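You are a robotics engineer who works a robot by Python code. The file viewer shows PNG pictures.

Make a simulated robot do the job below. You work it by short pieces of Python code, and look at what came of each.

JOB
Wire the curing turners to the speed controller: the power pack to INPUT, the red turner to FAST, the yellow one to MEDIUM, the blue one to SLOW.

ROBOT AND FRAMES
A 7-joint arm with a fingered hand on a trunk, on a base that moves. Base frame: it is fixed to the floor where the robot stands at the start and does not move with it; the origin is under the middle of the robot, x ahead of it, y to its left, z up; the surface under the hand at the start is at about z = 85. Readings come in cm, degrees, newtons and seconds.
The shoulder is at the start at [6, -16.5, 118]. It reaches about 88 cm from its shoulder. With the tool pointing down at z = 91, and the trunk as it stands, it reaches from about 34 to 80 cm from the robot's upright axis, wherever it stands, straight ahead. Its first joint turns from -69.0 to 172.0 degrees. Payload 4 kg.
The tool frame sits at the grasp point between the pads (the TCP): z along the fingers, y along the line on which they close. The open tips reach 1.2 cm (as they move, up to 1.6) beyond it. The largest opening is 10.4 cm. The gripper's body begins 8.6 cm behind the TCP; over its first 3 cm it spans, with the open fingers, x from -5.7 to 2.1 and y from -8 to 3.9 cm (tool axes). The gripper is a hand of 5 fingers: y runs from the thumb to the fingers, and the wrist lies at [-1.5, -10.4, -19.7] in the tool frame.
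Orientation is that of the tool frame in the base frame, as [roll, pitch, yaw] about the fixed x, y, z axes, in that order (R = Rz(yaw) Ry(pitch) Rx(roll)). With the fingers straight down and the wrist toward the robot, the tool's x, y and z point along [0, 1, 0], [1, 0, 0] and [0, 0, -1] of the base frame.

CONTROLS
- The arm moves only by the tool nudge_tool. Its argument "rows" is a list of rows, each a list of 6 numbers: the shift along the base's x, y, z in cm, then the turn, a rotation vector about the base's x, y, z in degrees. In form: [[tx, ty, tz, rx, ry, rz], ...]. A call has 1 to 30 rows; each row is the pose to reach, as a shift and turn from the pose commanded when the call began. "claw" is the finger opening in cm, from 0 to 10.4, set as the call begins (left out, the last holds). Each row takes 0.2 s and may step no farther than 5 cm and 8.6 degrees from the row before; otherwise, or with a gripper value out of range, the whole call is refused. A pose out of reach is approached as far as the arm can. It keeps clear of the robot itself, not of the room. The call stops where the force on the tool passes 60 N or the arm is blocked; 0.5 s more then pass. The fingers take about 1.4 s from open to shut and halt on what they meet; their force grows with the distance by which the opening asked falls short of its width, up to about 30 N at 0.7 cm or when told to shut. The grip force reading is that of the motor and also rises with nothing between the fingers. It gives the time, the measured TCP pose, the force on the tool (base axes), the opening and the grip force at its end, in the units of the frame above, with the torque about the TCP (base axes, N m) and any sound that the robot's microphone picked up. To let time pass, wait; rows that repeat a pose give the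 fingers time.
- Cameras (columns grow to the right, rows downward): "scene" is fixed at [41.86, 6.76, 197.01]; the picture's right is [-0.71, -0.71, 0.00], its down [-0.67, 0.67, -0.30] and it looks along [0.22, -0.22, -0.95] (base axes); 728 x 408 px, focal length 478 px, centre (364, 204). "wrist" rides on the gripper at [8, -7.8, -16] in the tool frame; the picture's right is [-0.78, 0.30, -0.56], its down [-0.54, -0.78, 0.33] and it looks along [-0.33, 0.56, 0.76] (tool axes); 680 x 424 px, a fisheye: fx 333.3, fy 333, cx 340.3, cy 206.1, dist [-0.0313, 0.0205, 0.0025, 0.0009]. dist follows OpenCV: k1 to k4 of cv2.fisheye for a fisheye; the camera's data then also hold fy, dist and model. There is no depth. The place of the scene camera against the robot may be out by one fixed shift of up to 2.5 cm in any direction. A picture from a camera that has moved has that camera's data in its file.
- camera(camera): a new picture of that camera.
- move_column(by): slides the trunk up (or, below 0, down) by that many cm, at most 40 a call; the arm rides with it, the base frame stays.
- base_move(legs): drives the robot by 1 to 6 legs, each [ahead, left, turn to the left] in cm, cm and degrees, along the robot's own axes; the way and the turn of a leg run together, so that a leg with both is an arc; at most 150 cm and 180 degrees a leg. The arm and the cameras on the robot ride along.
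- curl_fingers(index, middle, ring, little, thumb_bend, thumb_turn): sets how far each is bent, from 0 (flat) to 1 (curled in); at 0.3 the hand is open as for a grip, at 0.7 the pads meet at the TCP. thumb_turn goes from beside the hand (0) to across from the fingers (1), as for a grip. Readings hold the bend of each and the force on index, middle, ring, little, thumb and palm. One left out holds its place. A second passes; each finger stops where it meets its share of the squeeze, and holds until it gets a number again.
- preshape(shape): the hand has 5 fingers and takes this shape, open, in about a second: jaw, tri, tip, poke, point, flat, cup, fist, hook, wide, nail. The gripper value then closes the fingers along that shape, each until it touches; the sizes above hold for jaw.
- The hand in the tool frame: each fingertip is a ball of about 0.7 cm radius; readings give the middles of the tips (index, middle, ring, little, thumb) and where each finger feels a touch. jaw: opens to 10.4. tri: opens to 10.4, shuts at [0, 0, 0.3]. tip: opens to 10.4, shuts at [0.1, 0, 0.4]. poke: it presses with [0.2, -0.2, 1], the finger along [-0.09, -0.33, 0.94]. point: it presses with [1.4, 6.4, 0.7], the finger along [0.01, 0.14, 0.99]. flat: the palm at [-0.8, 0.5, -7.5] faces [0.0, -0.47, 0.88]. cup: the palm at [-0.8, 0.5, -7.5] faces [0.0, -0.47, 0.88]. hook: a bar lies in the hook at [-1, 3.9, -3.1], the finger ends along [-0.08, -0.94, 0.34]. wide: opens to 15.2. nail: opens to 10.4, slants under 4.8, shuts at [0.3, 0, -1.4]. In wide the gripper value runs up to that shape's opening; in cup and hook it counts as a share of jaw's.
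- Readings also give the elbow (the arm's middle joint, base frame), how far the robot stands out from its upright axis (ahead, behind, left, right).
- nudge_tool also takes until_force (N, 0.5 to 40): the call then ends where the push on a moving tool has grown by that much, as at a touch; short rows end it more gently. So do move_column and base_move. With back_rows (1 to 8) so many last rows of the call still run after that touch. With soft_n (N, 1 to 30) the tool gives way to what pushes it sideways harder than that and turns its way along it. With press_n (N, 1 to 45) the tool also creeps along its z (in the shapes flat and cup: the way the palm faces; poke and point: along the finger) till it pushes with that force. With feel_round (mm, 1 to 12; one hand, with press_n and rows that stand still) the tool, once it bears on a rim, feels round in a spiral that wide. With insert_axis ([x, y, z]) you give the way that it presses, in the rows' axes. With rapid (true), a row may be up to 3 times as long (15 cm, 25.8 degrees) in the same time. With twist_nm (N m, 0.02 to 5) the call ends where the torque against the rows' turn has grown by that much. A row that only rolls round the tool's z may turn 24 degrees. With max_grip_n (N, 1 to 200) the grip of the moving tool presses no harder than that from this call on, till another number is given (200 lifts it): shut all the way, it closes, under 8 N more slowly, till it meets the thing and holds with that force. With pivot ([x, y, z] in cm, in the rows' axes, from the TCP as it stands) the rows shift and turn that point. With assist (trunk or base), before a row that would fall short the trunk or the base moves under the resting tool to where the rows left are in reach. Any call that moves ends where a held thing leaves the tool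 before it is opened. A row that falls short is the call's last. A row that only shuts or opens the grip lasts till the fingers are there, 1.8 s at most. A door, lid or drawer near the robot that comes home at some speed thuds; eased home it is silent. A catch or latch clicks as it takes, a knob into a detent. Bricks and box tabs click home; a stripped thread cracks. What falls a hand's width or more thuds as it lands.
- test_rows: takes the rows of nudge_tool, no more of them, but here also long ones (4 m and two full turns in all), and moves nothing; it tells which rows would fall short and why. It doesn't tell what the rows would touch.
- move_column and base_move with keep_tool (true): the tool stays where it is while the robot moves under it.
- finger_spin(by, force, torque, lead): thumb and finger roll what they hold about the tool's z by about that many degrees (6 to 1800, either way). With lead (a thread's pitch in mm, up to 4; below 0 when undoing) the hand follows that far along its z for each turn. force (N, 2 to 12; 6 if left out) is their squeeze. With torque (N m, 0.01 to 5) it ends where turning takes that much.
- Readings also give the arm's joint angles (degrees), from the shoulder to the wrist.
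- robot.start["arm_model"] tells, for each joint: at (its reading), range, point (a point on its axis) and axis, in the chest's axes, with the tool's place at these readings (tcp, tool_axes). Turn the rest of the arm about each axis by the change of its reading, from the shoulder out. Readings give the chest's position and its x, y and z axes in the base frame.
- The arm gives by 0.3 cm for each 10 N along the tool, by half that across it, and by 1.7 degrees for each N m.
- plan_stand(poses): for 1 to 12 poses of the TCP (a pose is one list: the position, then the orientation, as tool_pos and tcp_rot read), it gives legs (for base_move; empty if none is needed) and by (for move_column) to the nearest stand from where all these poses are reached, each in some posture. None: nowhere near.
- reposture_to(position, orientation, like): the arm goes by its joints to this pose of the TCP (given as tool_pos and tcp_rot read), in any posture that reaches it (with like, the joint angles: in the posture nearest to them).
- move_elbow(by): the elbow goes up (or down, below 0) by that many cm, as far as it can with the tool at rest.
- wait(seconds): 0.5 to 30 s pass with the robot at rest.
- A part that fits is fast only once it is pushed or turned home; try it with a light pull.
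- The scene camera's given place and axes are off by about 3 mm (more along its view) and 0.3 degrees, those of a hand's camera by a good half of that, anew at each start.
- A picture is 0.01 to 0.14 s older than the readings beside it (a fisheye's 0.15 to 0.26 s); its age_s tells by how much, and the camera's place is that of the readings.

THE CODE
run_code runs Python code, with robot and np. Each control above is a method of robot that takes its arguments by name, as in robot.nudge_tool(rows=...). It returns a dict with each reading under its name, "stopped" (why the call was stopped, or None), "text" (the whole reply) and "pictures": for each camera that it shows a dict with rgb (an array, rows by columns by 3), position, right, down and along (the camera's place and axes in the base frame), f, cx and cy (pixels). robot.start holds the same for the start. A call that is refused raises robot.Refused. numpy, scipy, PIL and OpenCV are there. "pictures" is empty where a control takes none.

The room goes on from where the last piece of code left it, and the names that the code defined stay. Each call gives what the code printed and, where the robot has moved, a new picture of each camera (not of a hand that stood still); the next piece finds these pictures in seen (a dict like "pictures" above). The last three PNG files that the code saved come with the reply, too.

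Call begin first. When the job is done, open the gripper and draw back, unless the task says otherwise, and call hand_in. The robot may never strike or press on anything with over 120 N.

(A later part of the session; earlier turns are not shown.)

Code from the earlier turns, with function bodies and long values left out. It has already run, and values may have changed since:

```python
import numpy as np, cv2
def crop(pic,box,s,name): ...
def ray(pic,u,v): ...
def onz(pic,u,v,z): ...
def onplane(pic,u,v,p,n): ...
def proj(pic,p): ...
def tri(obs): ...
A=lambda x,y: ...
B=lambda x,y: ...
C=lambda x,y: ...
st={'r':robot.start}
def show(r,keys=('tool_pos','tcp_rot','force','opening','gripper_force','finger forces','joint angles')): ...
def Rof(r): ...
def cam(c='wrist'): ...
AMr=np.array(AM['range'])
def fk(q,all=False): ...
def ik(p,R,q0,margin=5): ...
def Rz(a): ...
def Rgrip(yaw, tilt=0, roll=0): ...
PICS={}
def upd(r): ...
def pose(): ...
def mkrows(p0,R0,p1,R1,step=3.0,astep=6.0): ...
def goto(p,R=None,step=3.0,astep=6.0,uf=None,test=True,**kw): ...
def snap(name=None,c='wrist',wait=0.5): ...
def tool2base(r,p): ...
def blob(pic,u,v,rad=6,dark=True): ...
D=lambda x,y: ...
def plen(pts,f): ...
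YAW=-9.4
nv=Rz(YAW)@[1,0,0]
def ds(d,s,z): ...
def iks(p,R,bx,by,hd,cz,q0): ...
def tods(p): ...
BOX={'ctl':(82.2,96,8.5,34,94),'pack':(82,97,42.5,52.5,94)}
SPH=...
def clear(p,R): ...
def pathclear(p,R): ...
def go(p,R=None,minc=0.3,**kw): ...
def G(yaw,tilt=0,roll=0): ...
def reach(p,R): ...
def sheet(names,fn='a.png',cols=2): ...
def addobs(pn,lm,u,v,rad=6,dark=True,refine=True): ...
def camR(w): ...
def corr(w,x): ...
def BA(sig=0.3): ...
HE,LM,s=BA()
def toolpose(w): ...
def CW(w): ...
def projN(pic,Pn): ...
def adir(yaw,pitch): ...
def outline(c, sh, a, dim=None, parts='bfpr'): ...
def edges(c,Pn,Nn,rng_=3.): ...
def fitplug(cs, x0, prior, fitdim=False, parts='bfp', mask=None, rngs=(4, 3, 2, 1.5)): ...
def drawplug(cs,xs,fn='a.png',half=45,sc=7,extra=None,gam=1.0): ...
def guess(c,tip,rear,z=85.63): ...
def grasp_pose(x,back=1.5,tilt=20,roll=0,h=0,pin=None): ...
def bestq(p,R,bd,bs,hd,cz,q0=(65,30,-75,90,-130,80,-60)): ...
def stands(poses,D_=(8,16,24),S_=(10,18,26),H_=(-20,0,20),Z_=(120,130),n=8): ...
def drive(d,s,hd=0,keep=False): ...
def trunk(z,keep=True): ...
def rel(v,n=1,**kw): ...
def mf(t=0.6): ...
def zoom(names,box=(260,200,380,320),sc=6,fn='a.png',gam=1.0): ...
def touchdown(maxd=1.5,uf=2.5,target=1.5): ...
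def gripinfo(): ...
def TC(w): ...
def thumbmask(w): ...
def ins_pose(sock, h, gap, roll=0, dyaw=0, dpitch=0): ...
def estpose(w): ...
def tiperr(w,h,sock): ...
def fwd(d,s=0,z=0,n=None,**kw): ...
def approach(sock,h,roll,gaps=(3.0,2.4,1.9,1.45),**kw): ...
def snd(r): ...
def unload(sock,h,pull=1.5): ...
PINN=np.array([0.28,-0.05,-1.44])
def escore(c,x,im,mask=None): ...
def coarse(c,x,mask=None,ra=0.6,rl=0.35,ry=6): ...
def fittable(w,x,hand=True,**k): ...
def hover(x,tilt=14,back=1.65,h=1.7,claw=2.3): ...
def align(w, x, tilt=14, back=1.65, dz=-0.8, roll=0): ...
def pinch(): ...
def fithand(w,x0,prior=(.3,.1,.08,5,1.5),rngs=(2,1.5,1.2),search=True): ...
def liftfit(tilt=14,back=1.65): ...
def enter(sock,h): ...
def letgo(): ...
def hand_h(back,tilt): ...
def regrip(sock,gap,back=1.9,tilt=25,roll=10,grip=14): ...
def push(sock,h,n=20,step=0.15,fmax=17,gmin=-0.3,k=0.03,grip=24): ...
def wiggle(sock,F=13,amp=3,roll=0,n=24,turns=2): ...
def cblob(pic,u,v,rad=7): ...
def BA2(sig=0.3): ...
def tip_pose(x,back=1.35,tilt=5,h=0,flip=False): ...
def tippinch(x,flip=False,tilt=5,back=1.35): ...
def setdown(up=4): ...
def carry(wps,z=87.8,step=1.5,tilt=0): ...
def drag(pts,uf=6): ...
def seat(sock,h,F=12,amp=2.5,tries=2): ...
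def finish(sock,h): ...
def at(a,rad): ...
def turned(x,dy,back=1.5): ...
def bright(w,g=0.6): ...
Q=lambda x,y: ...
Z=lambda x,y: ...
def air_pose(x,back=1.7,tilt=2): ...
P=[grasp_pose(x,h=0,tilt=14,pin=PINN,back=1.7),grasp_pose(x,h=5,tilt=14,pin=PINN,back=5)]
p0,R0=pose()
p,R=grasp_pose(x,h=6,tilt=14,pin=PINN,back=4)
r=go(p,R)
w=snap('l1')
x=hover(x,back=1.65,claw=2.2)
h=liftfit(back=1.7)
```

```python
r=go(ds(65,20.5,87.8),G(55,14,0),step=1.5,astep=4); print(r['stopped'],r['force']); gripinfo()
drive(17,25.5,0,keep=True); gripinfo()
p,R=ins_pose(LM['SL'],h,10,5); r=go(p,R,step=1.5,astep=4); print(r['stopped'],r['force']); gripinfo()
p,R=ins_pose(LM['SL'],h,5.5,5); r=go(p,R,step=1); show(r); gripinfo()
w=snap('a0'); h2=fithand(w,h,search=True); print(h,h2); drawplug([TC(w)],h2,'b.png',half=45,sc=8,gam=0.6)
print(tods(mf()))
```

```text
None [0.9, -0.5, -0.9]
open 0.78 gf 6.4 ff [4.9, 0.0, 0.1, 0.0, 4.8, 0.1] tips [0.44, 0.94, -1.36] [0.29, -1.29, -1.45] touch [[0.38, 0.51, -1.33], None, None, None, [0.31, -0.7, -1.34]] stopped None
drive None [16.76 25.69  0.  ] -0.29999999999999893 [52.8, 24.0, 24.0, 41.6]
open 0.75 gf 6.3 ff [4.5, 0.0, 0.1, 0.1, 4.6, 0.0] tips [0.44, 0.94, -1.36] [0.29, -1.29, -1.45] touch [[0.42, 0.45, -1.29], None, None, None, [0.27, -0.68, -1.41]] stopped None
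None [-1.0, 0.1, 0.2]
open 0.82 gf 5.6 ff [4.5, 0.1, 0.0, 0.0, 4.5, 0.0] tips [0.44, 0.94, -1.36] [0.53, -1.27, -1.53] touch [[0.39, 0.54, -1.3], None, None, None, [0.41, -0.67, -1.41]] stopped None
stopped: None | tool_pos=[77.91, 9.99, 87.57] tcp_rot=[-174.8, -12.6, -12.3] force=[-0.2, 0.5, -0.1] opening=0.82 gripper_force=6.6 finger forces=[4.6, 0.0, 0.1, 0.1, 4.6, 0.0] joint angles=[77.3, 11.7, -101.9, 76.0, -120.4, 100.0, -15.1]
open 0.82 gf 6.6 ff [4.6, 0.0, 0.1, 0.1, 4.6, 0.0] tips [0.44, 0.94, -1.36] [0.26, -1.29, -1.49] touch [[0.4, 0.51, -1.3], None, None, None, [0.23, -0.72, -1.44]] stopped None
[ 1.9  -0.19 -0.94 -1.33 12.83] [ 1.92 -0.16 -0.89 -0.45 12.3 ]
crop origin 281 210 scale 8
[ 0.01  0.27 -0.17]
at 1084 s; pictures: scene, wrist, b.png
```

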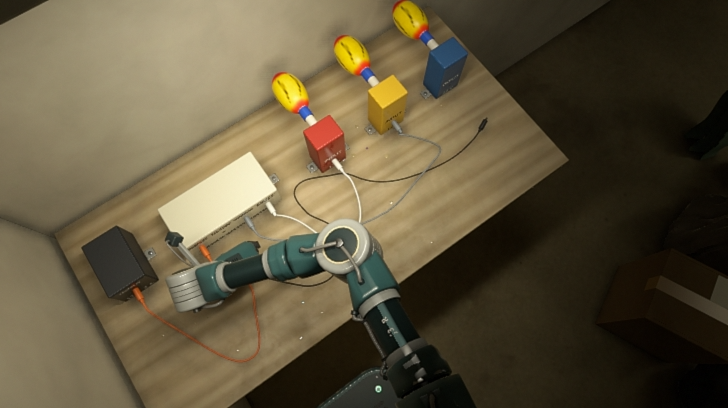

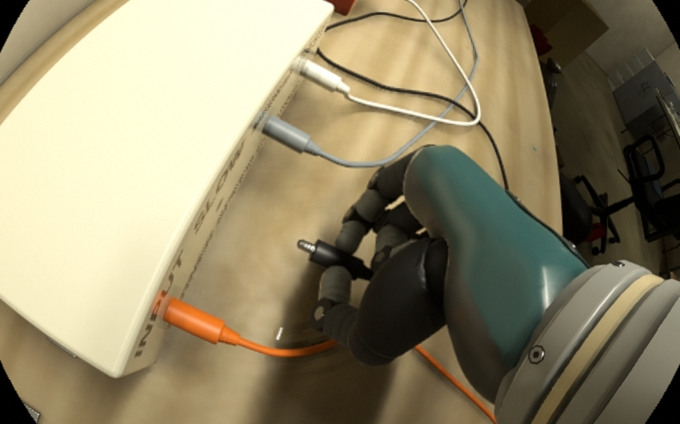

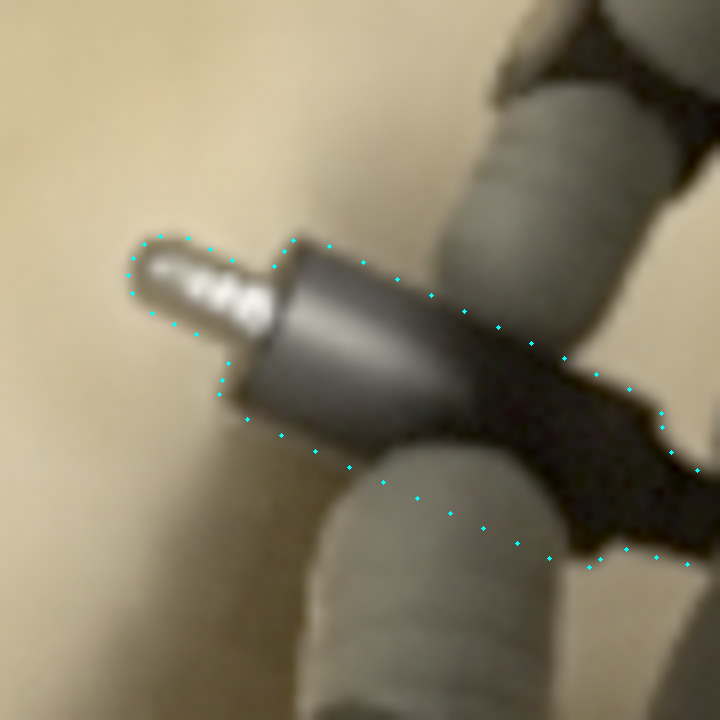

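```python
h=np.array([1.91,-0.17,-0.92,-0.8,12.5])
w=approach(LM['SL'],h,5); gripinfo(); print(tods(mf()))
h2=fithand(w,h,search=False); print(h2)
drawplug([TC(w)],h,'b.png',half=45,sc=8,gam=0.6)
if abs(h2[1]-h[1])<0.07 and st['r']['opening']>0.63: e=enter(LM['SL'],h)
```

```text
err [ 0.08  0.02  0.   -0.24  0.09]
  err [-0.06  0.01  0.08 -0.24  0.1 ]
  err [-0.08  0.1   0.11 -0.25  0.06]
  err [-0.04 -0.01  0.04 -0.22  0.03]
mean [-0.03  0.03  0.06 -0.24  0.07]
open 0.82 gf 6.4 ff [4.5, 0.0, 0.2, 0.0, 4.6, 0.0] tips [0.44, 0.94, -1.36] [0.26, -1.29, -1.49] touch [[0.39, 0.47, -1.26], None, None, None, [0.33, -0.73, -1.38]] stopped None
[-0.3  -0.11  0.24]
[ 1.9  -0.16 -0.88 -0.38 12.72]
crop origin 281 210 scale 8
contact F [-0.77  0.06  0.06] [ 0.76  0.19  0.08 -0.15  0.08] True
open 0.64 gf 6.5 ff [5.7, 0.0, 0.0, 0.0, 5.5, 0.0] tips [0.41, 0.94, -1.25] [0.43, -1.31, -1.47] touch [[0.4, 0.49, -1.22], None, None, None, [0.35, -0.78, -1.34]] stopped None
at 1094 s; pictures: scene, wrist, b.png, a.png
```

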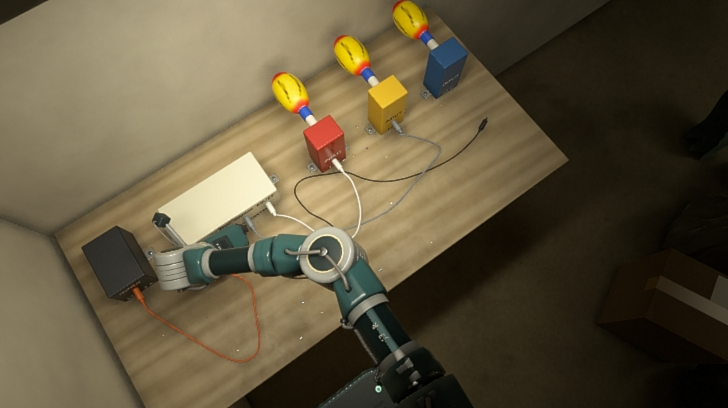

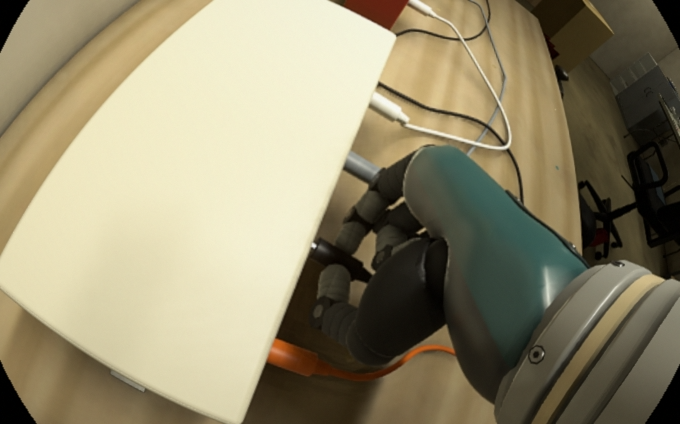

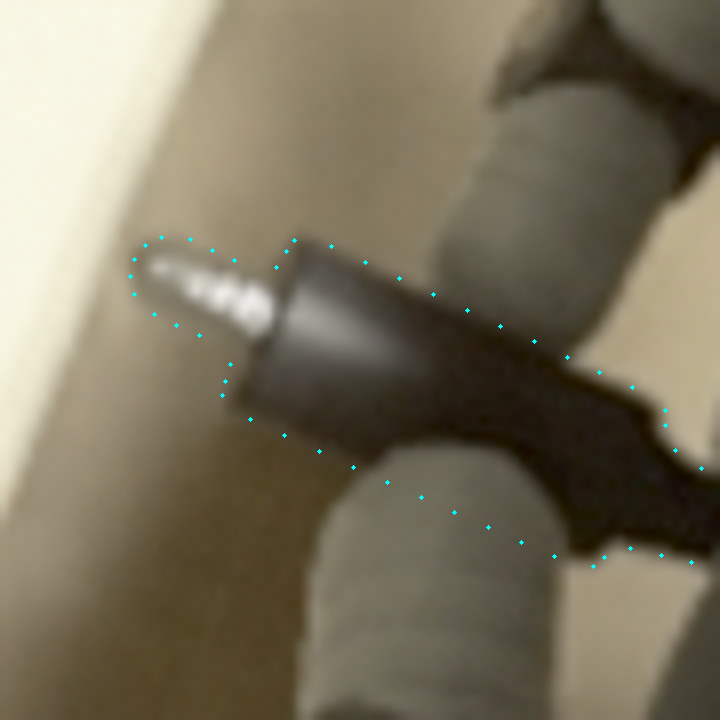

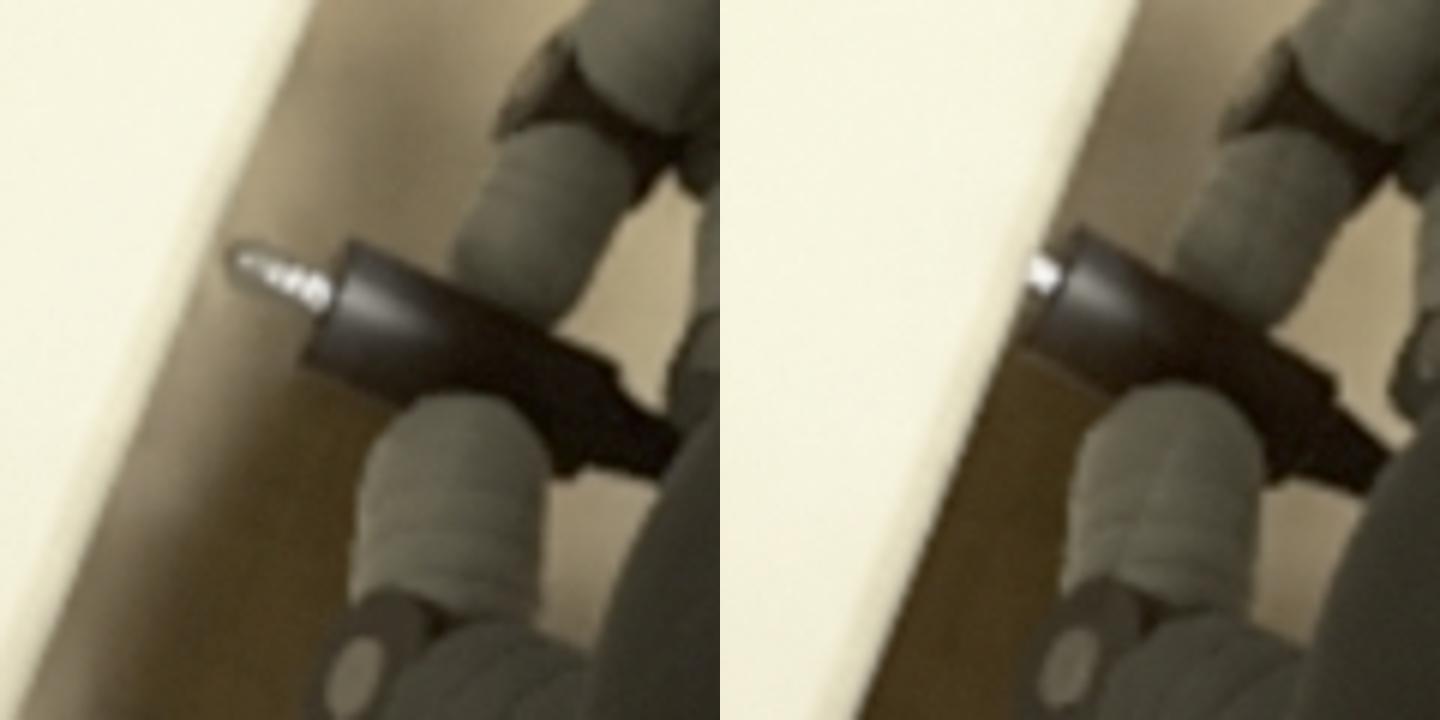

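```python
w=PICS['i2']
def fitbody(w,g,prior=(.1,.15,.05,6,1.0)):
    return fitplug([TC(w)],np.array(g,float),np.array(prior),mask=thumbmask(w),rngs=(2,1.5,1.2),parts='bf')
g=h.copy(); g[1]+=0.13; g[3]+=6
h2=fitbody(w,g); print(h2,tiperr(w,h2,LM['SL']))
drawplug([TC(w)],h2,'b.png',half=45,sc=8,gam=0.6)
fwd(0.05,-0.17,-0.03,n=3); f=mf(); w=snap('i3',wait=0); h3=fitbody(w,(h+h2)/2); print(tods(f),h3,tiperr(w,h3,LM['SL']),tiperr(w,h,LM['SL'])); gripinfo()
drawplug([TC(w)],h3,'a.png',half=45,sc=8,gam=0.6)
```

```text
[ 1.97 -0.02 -0.93  6.3  12.33] [ 0.7  -0.05  0.09 -7.08 -0.44]
crop origin 281 209 scale 8
[-1.58  0.67 -0.28] [ 2.02 -0.17 -0.92  1.54 12.39] [ 0.65 -0.02  0.05 -2.44 -0.06] [ 0.76  0.01  0.03 -0.16  0.04]
open 0.65 gf 6.6 ff [5.3, 0.1, 0.1, 0.1, 5.9, 0.0] tips [0.41, 0.94, -1.25] [0.43, -1.31, -1.47] touch [[0.41, 0.5, -1.3], None, None, None, [0.35, -0.71, -1.34]] stopped None
crop origin 280 210 scale 8
at 1095 s; pictures: scene, wrist, b.png, a.png
```

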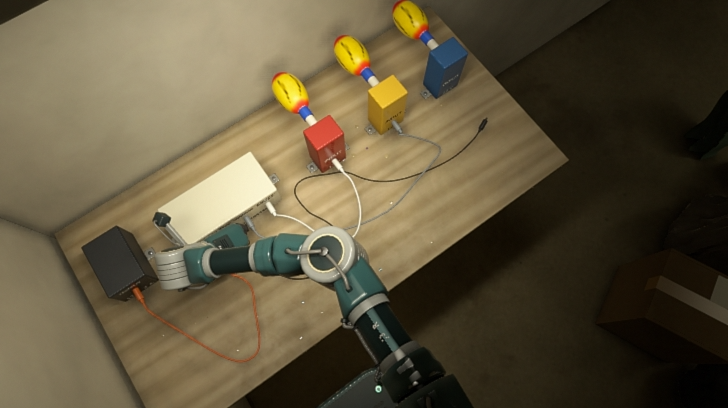

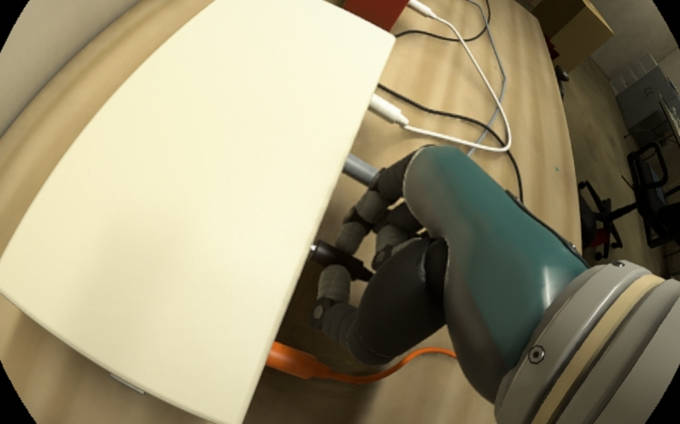

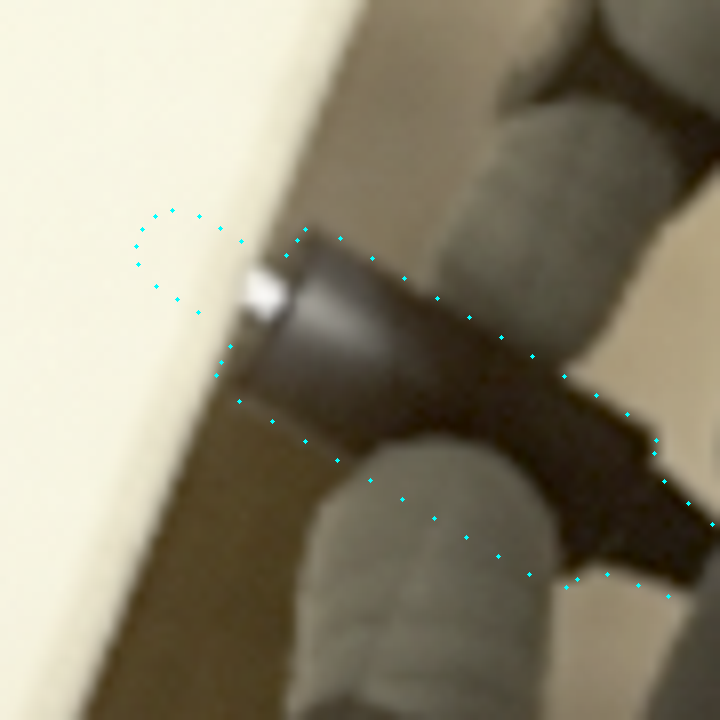

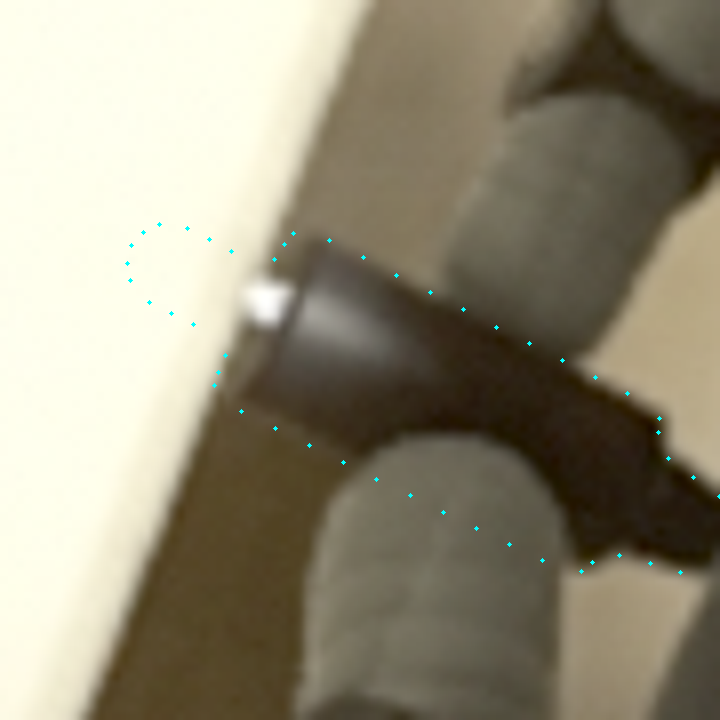

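```python
fwd(0.05,-0.05,0); ok=seat(LM['SL'],h,F=13,amp=2.5,tries=2); print(ok)
```

```text
pre [-5.24 -0.61  0.11] [ 0.55 -0.06 -0.09]
open 0.64 gf 23.6 ff [20.5, 0.0, 0.1, 0.0, 20.1, 0.0] tips [0.33, 0.89, -1.47] [0.31, -1.21, -1.61] touch [[0.28, 0.47, -1.28], None, None, None, [0.29, -0.75, -1.38]] stopped None
None ['heard: snap'] [-11.76  -0.63   3.  ]
[-12.65  -0.54   2.45] [-0.24  0.01  0.05 -0.43 -0.03] ['heard: snap']
open 0.59 gf 23.7 ff [23.6, 0.0, 0.0, 0.0, 22.2, 0.0] tips [0.32, 1.03, -1.37] [0.14, -1.12, -1.62] touch [[0.35, 0.66, -1.34], None, None, None, [0.22, -0.73, -1.42]] stopped None
True
at 1105 s; pictures: scene, wrist, a.png
```

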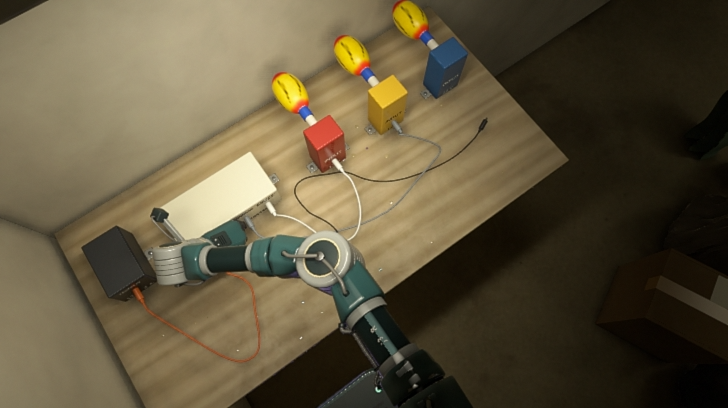

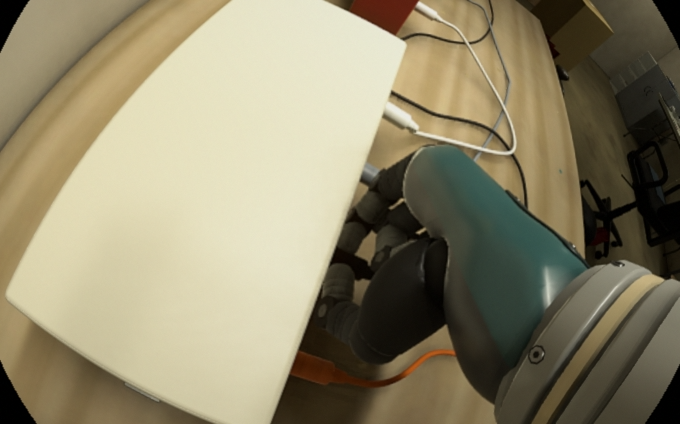

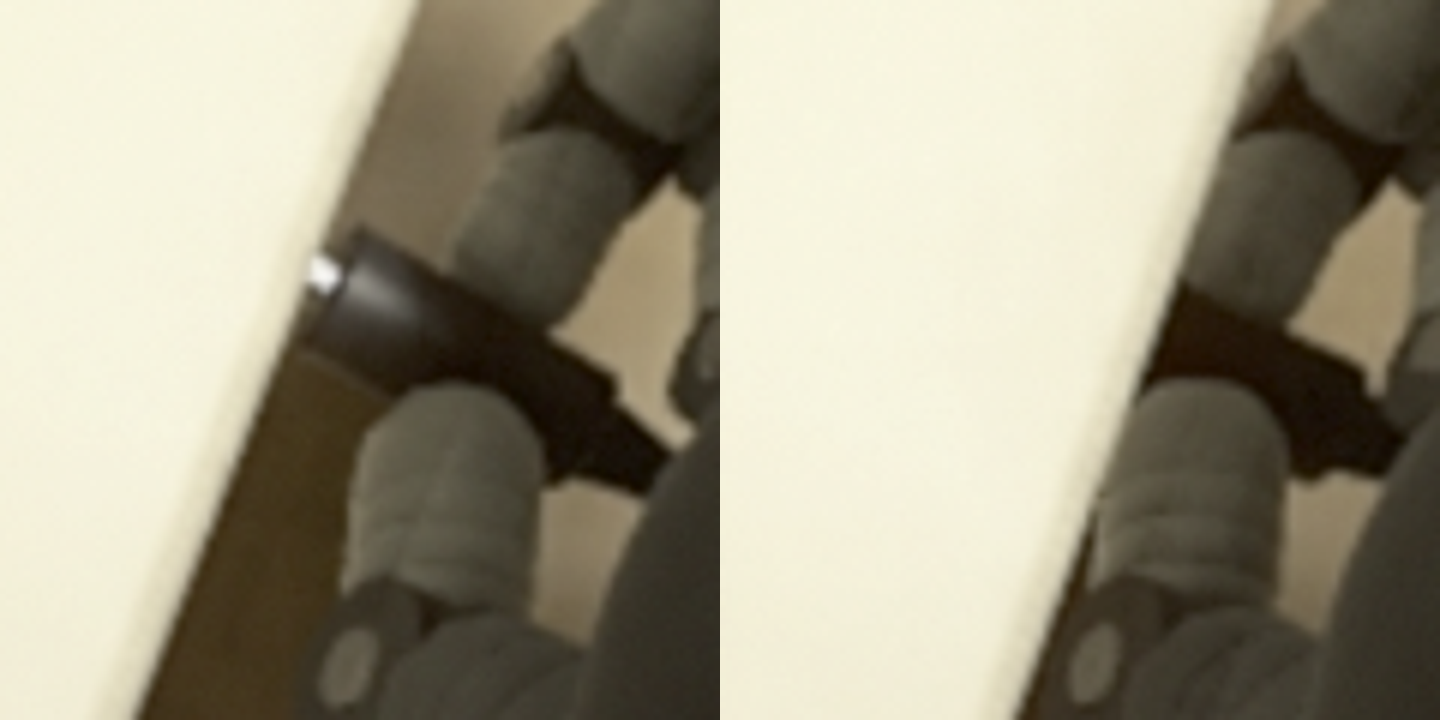

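```python
finish(LM['SL'],h)
w=snap('sl_done'); crop(w,(120,60,420,400),4,'b.png')
p,R=pose(); go(p-10*nv+[0,0,7],R)
c=cam('scene'); crop(c,(440,90,520,160),12,'a.png')
x=guess(c,(486.6,117.6),(480.2,129.6)); print(x,tods(x[:3]),x[3]-YAW)
P=[grasp_pose(x,h=0,tilt=14,pin=PINN,back=1.7),grasp_pose(x,h=5,tilt=14,pin=PINN,back=4)]
o=stands(P,D_=(12,16,20,24),S_=(-30,-24),H_=(-30,-20,-10,0),Z_=(122,126,130),n=8)
o=stands([ins_pose(LM['BL'],h,0,15),ins_pose(LM['BL'],h,8,15)],D_=(16,20,24),S_=(-30,-24),H_=(-20,-10,0),Z_=(122,126),n=8)
```

```text
unloaded F [0.75 0.4  1.63] [-0.01  0.04  0.11]
[] [0.1, 0.9, 0.0]
[ 60.87 -56.61  85.63 -74.14   0.  ] [ 69.3  -45.9   85.63] -64.73960504879675
23 (24, -30, 0, 130) [  78.   20. -121.   77.  -83.   91.   37.] [  85.   19. -122.   84.  -77.   92.   42.]
22 (24, -24, 0, 130) [  78.   28. -120.   80.  -87.   91.   33.] [  85.   28. -122.   88.  -82.   93.   38.]
22 (24, -30, 0, 126) [  83.   21. -122.   82.  -79.   92.   39.] [  91.   20. -123.   89.  -73.   93.   43.]
21 (24, -24, -10, 130) [  78.   14. -122.   72.  -86.   92.   29.] [  85.   14. -123.   80.  -80.   93.   34.]
21 (20, -24, 0, 130) [  77.   23. -120.   69.  -85.   92.   26.] [  85.   24. -123.   78.  -80.   94.   32.]
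21 (20, -30, 0, 130) [  77.   16. -121.   66.  -81.   93.   30.] [  85.   16. -123.   74.  -76.   94.   35.]
21 (24, -30, -10, 130) [  77.    7. -122.   68.  -83.   93.   33.] [  85.    6. -123.   77.  -76.   94.   38.]
21 (24, -24, 0, 126) [  84.   30. -122.   85.  -84.   93.   35.] [  91.   29. -124.   92.  -78.   94.   39.]
35 (16, -24, -10, 126) [  80.   18. -105.   63. -115.   77.  -40.] [  82.   28. -109.   86. -118.   80.  -26.]
35 (16, -24, 0, 126) [  81.   33. -106.   72. -115.   77.  -35.] [  82.   42. -109.   94. -119.   80.  -23.]
34 (20, -24, -10, 126) [  81.   24. -107.   76. -116.   78.  -33.] [  83.   32. -111.   96. -119.   81.  -20.]
34 (16, -24, -10, 122) [  85.   19. -107.   67. -111.   79.  -39.] [  88.   29. -111.   90. -113.   81.  -26.]
33 (20, -24, -20, 122) [  85.   11. -107.   70. -112.   80.  -38.] [  89.   20. -111.   92. -113.   82.  -24.]
33 (16, -30, 0, 126) [  81.   26. -107.   71. -113.   79.  -30.] [  83.   34. -111.   92. -116.   82.  -17.]
33 (20, -24, 0, 126) [  81.   38. -107.   84. -117.   79.  -29.] [  82.   46. -111.  103. -121.   82.  -17.]
33 (16, -24, 0, 122) [  86.   34. -108.   76. -112.   79.  -35.] [  88.   43. -111.   97. -115.   82.  -23.]
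at 1115 s; pictures: scene, wrist, b.png, a.png
```

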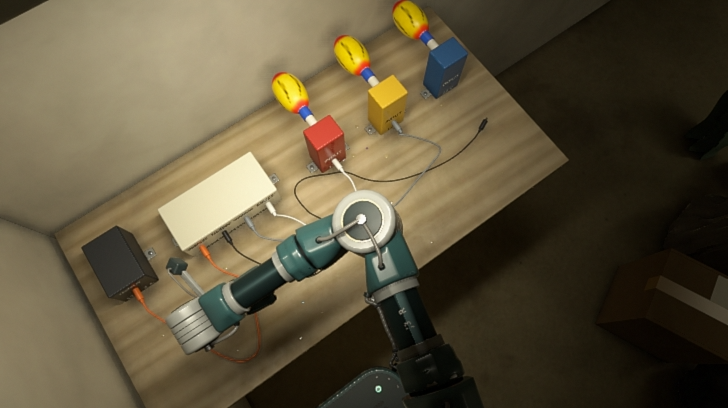

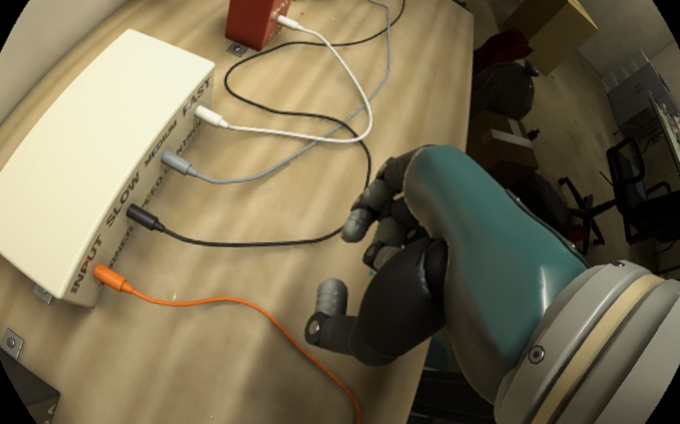

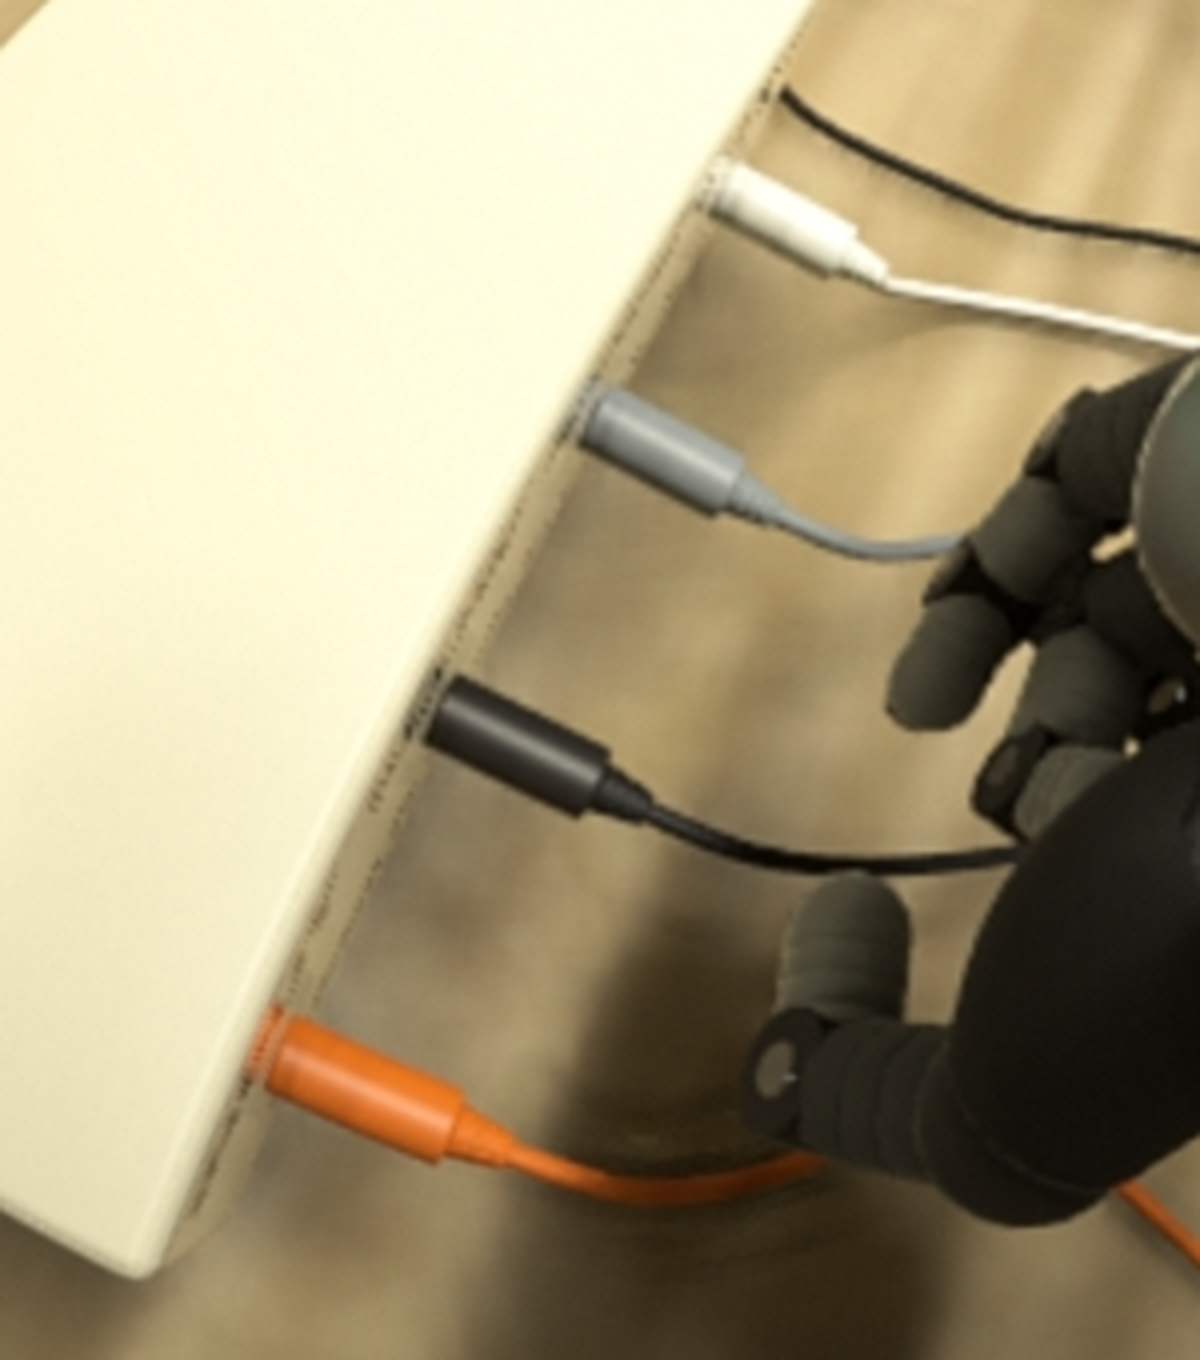

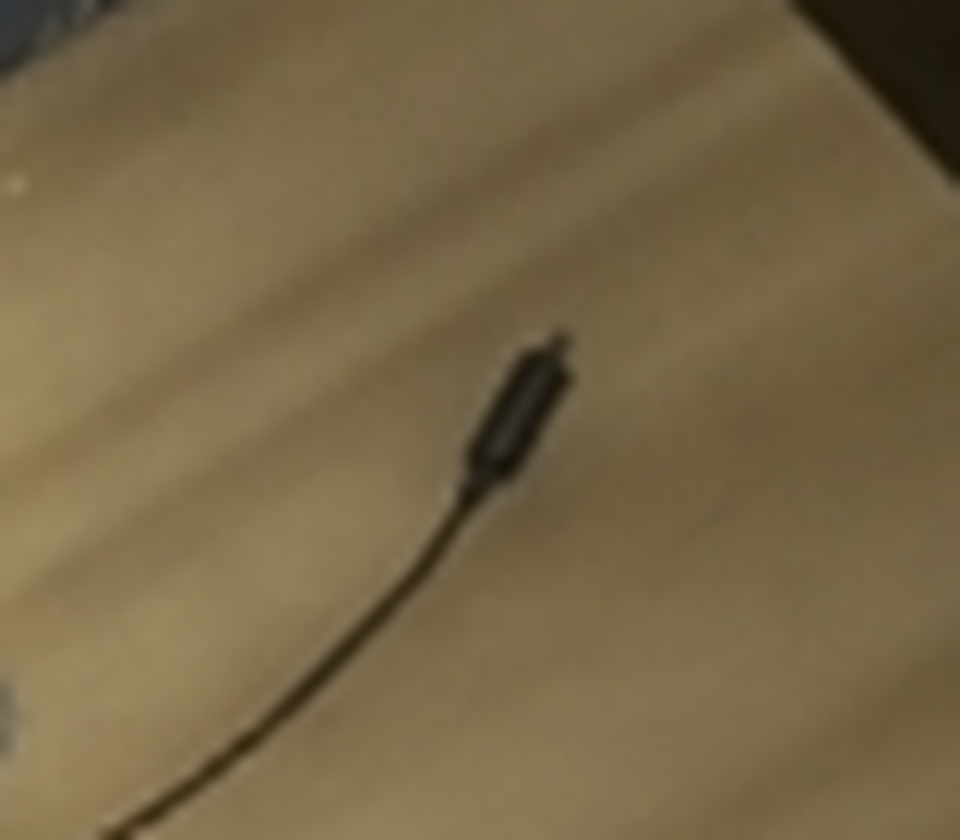

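```python
print(BOX); print(SPH)
x[:2]=[61.2,-57.8]
for hh_,bk in [(0,1.7),(2,1.7),(5,4)]:
    p,R=grasp_pose(x,h=hh_,tilt=14,pin=PINN,back=bk); print(clear(p,R), tods(p+R@np.array([-1.5,-10.4,-19.7])), tods(p+R@np.array([8,-7.8,-16])))
print(AMr)
```

```text
{'ctl': (82.35, 96, 7, 32.2, 93.2), 'pack': (82.55, 97, 40.9, 50.1, 93.5), 'red': (np.float64(82.18613244305033), np.float64(88.68613244305033), np.float64(-12.054699362870444), np.float64(-4.854699362870445), 99.2), 'redf': (88, 104, np.float64(-11.754699362870443), np.float64(-5.154699362870445), 100), 'yel': (np.float64(82.04467931761056), np.float64(88.54467931761056), np.float64(-30.06470034156213), np.float64(-22.864700341562127), 99.2), 'yelf': (88, 104, np.float64(-29.76470034156213), np.float64(-23.164700341562128), 100), 'blu': (np.float64(81.90374721357172), np.float64(88.40374721357172), np.float64(-48.00836417915611), np.float64(-40.80836417915611), 99.2), 'bluf': (88, 104, np.float64(-47.708364179156106), np.float64(-41.10836417915611), 100)}
[('cam', (8, -7.8, -16), 3.2), ('camarm', (4, -7.5, -16), 2), ('wrist', (-1.5, -10.4, -19.7), 7.5), ('cuff', (-1.5, -6, -13), 4.5), ('palm', (-1.7, -1, -9), 4.1), ('lit', (-4.5, 1, -5), 1.5), ('lit2', (-4.5, 3, -6), 1.4), ('kn', (1, 4, -5), 1.4), ('th', (0, -4.5, -5), 2.2), ('pip', (0.5, 3.8, -2), 1.1)]
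(np.float64(0.19658842374648478), 'pip', 'table') [ 75.83 -35.52 102.99] [ 77.8  -45.77 101.7 ]
(np.float64(2.1965884237464848), 'pip', 'table') [ 75.83 -35.52 104.99] [ 77.8  -45.77 103.7 ]
(np.float64(4.346993223116309), 'wrist', 'yel') [ 74.85 -33.44 107.99] [ 76.81 -43.69 106.7 ]
[[ -66.  170.]
 [ -23.  147.]
 [-147.  147.]
 [   2.  144.]
 [-164.  164.]
 [-115.  115.]
 [-172.  172.]]
at 1115 s; pictures: none, as the robot has not moved
```

```python
p,R=pose(); print(tods(p)); go(p+[0,0,3]-4*nv,R)
drive(22,-28,0); trunk(128)
p0,R0=pose(); print(tods(p0))
r=go(ds(66,-36,99),G(-30,14,0)); 
p,R=grasp_pose(x,h=7,tilt=14,pin=PINN,back=3.5); r=go(p,R,uf=8); show(r)
w=snap('l1'); x=fittable(w,x,ra=1.0,rl=0.8); print(x,tods(x[:3])); drawplug([CW(w)],x,'b.png',half=55,sc=7,gam=0.6)
```

```text
[66.07 22.25 98.73]
drive None [ 22.5  -27.78   0.  ] 0.0 [46.3, 24.0, 24.0, 31.7]
trunk None [17.69, -31.48, 128.05]
[ 67.79 -31.42 101.57]
stopped: None | tool_pos=[60.15, -54.6, 91.29] tcp_rot=[179.9, -13.8, -73.9] force=[0.8, 0.2, -0.2] opening=2.49 gripper_force=0.0 finger forces=[0.0, 0.0, 0.1, 0.0, 0.1, 0.0] joint angles=[89.5, 24.4, -121.2, 86.5, -76.8, 96.1, 38.4]
[ 60.84 -57.79  85.64 -76.29   0.16] [ 69.46 -47.08  85.64]
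crop origin 220 218 scale 7
at 1128 s; pictures: scene, wrist, b.png
```

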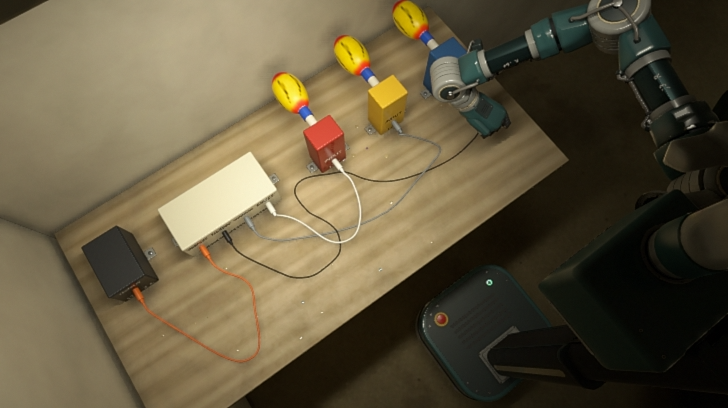

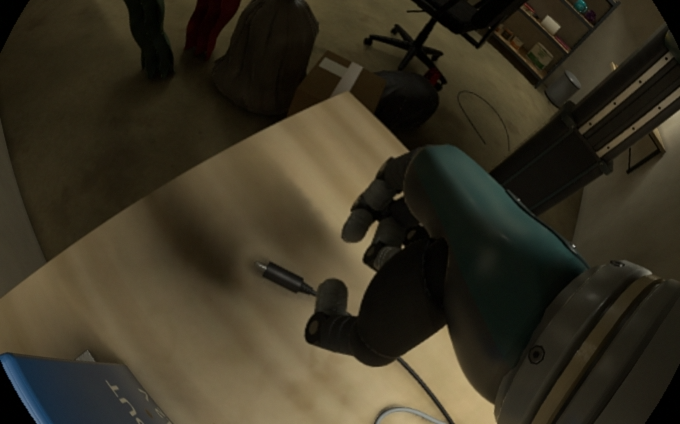

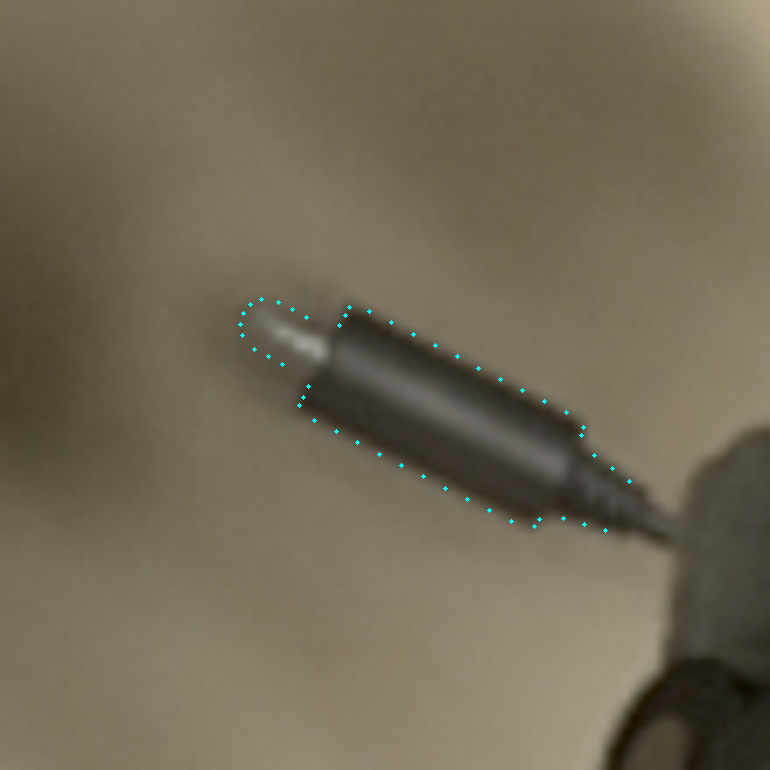

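```python
rel([0,0,0],2,claw=2.2)
p,R=grasp_pose(x,h=4.2,tilt=14,pin=PINN,back=1.65); r=go(p,R,step=1,uf=4); print(r['stopped'])
p,R=grasp_pose(x,h=1.7,tilt=14,pin=PINN,back=1.65); r=go(p,R,step=0.5,uf=4); show(r)
w=snap('g1'); x=fittable(w,x); print(x); drawplug([CW(w)],x,half=55,sc=7,gam=0.6)
```

```text
None
stopped: None | tool_pos=[60.49, -56.11, 85.99] tcp_rot=[-179.8, -14.3, -76.6] force=[0.9, -0.7, -0.9] opening=2.18 gripper_force=0.0 finger forces=[0.1, 0.1, 0.1, 0.1, 0.0, 0.0] joint angles=[83.4, 23.3, -122.7, 79.0, -79.5, 92.1, 36.3]
[ 60.93 -57.81  85.64 -72.39   0.06]
crop origin 262 206 scale 7
at 1133 s; pictures: scene, wrist, a.png
```

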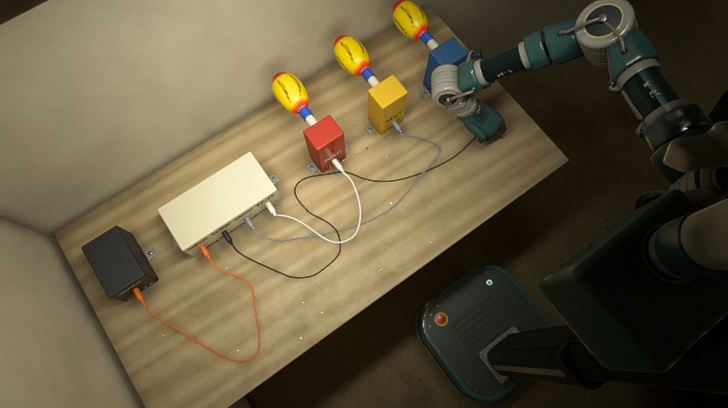

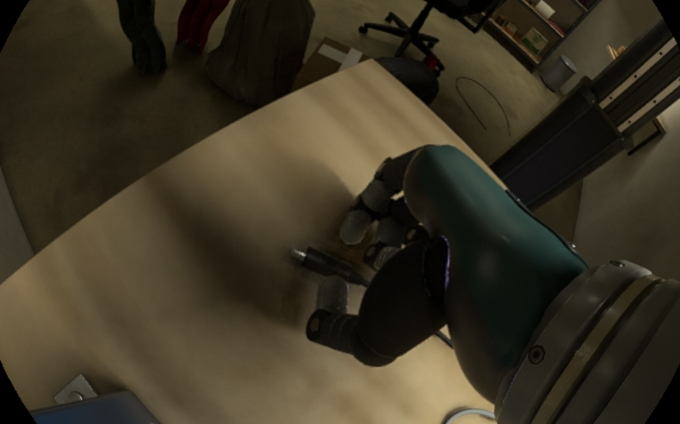

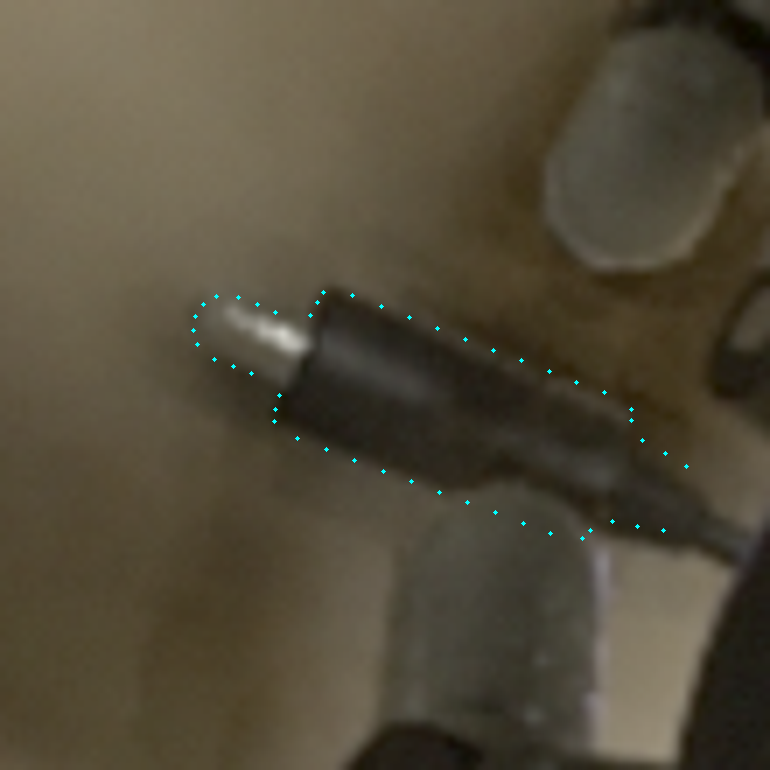

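```python
c=CW(w); g=x.copy(); g[3]=-76.3; g[:2]-=0.05*np.array([np.cos(np.radians(g[3]+90)),np.sin(np.radians(g[3]+90))])
x=fitplug([bright(c)],g,[.1,.1,.02,1,.5],rngs=(1.5,1.2),mask=thumbmask(w)); print(x); drawplug([c],x,half=55,sc=7,gam=0.55)
if abs(x[3]+76)<2:
    align(PICS['g1'],x,back=1.72); rel([0,0,0],3,claw=1.85); pinch(); h=liftfit(back=1.7)
```

```text
[ 60.89 -57.82  85.63 -74.77  -0.04]
crop origin 262 206 scale 7
align [-0.1 -0.1 -0.8] [0.2  0.32 1.7 ]
touchdown [0.01 0.07 3.  ] [60.34, -56.35, 84.28] [0.0, 0.1, 0.0, 0.0, 3.6, 0.1] [None, None, None, None, [-0.18, -1.8, -0.82]]
open 0.96 gf 3.6 ff [5.0, 0.1, 0.1, 0.0, 4.2, 0.1] tips [0.34, 1.01, -1.46] [0.25, -1.26, -1.62] touch [[0.21, 0.72, -1.25], None, None, None, [0.18, -0.64, -1.49]] stopped None
open 0.9 gf 6.6 ff [6.1, 0.1, 0.1, 0.1, 5.6, 0.0] tips [0.41, 0.98, -1.42] [0.25, -1.26, -1.62] touch [[0.28, 0.57, -1.32], None, None, None, [0.23, -0.67, -1.47]] stopped None
on table [ 2.09 -0.24 -0.95 -2.96 14.08] 85.71938220886516
open 0.85 gf 5.9 ff [4.9, 0.0, 0.1, 0.1, 4.9, 0.1] tips [0.41, 0.98, -1.42] [0.23, -1.26, -1.62] touch [[0.35, 0.59, -1.32], None, None, None, [0.15, -0.73, -1.49]] stopped None
lifted [ 2.11 -0.2  -0.95 -1.2  14.08]
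crop origin 279 209 scale 8
at 1144 s; pictures: scene, wrist, a.png, b.png
```

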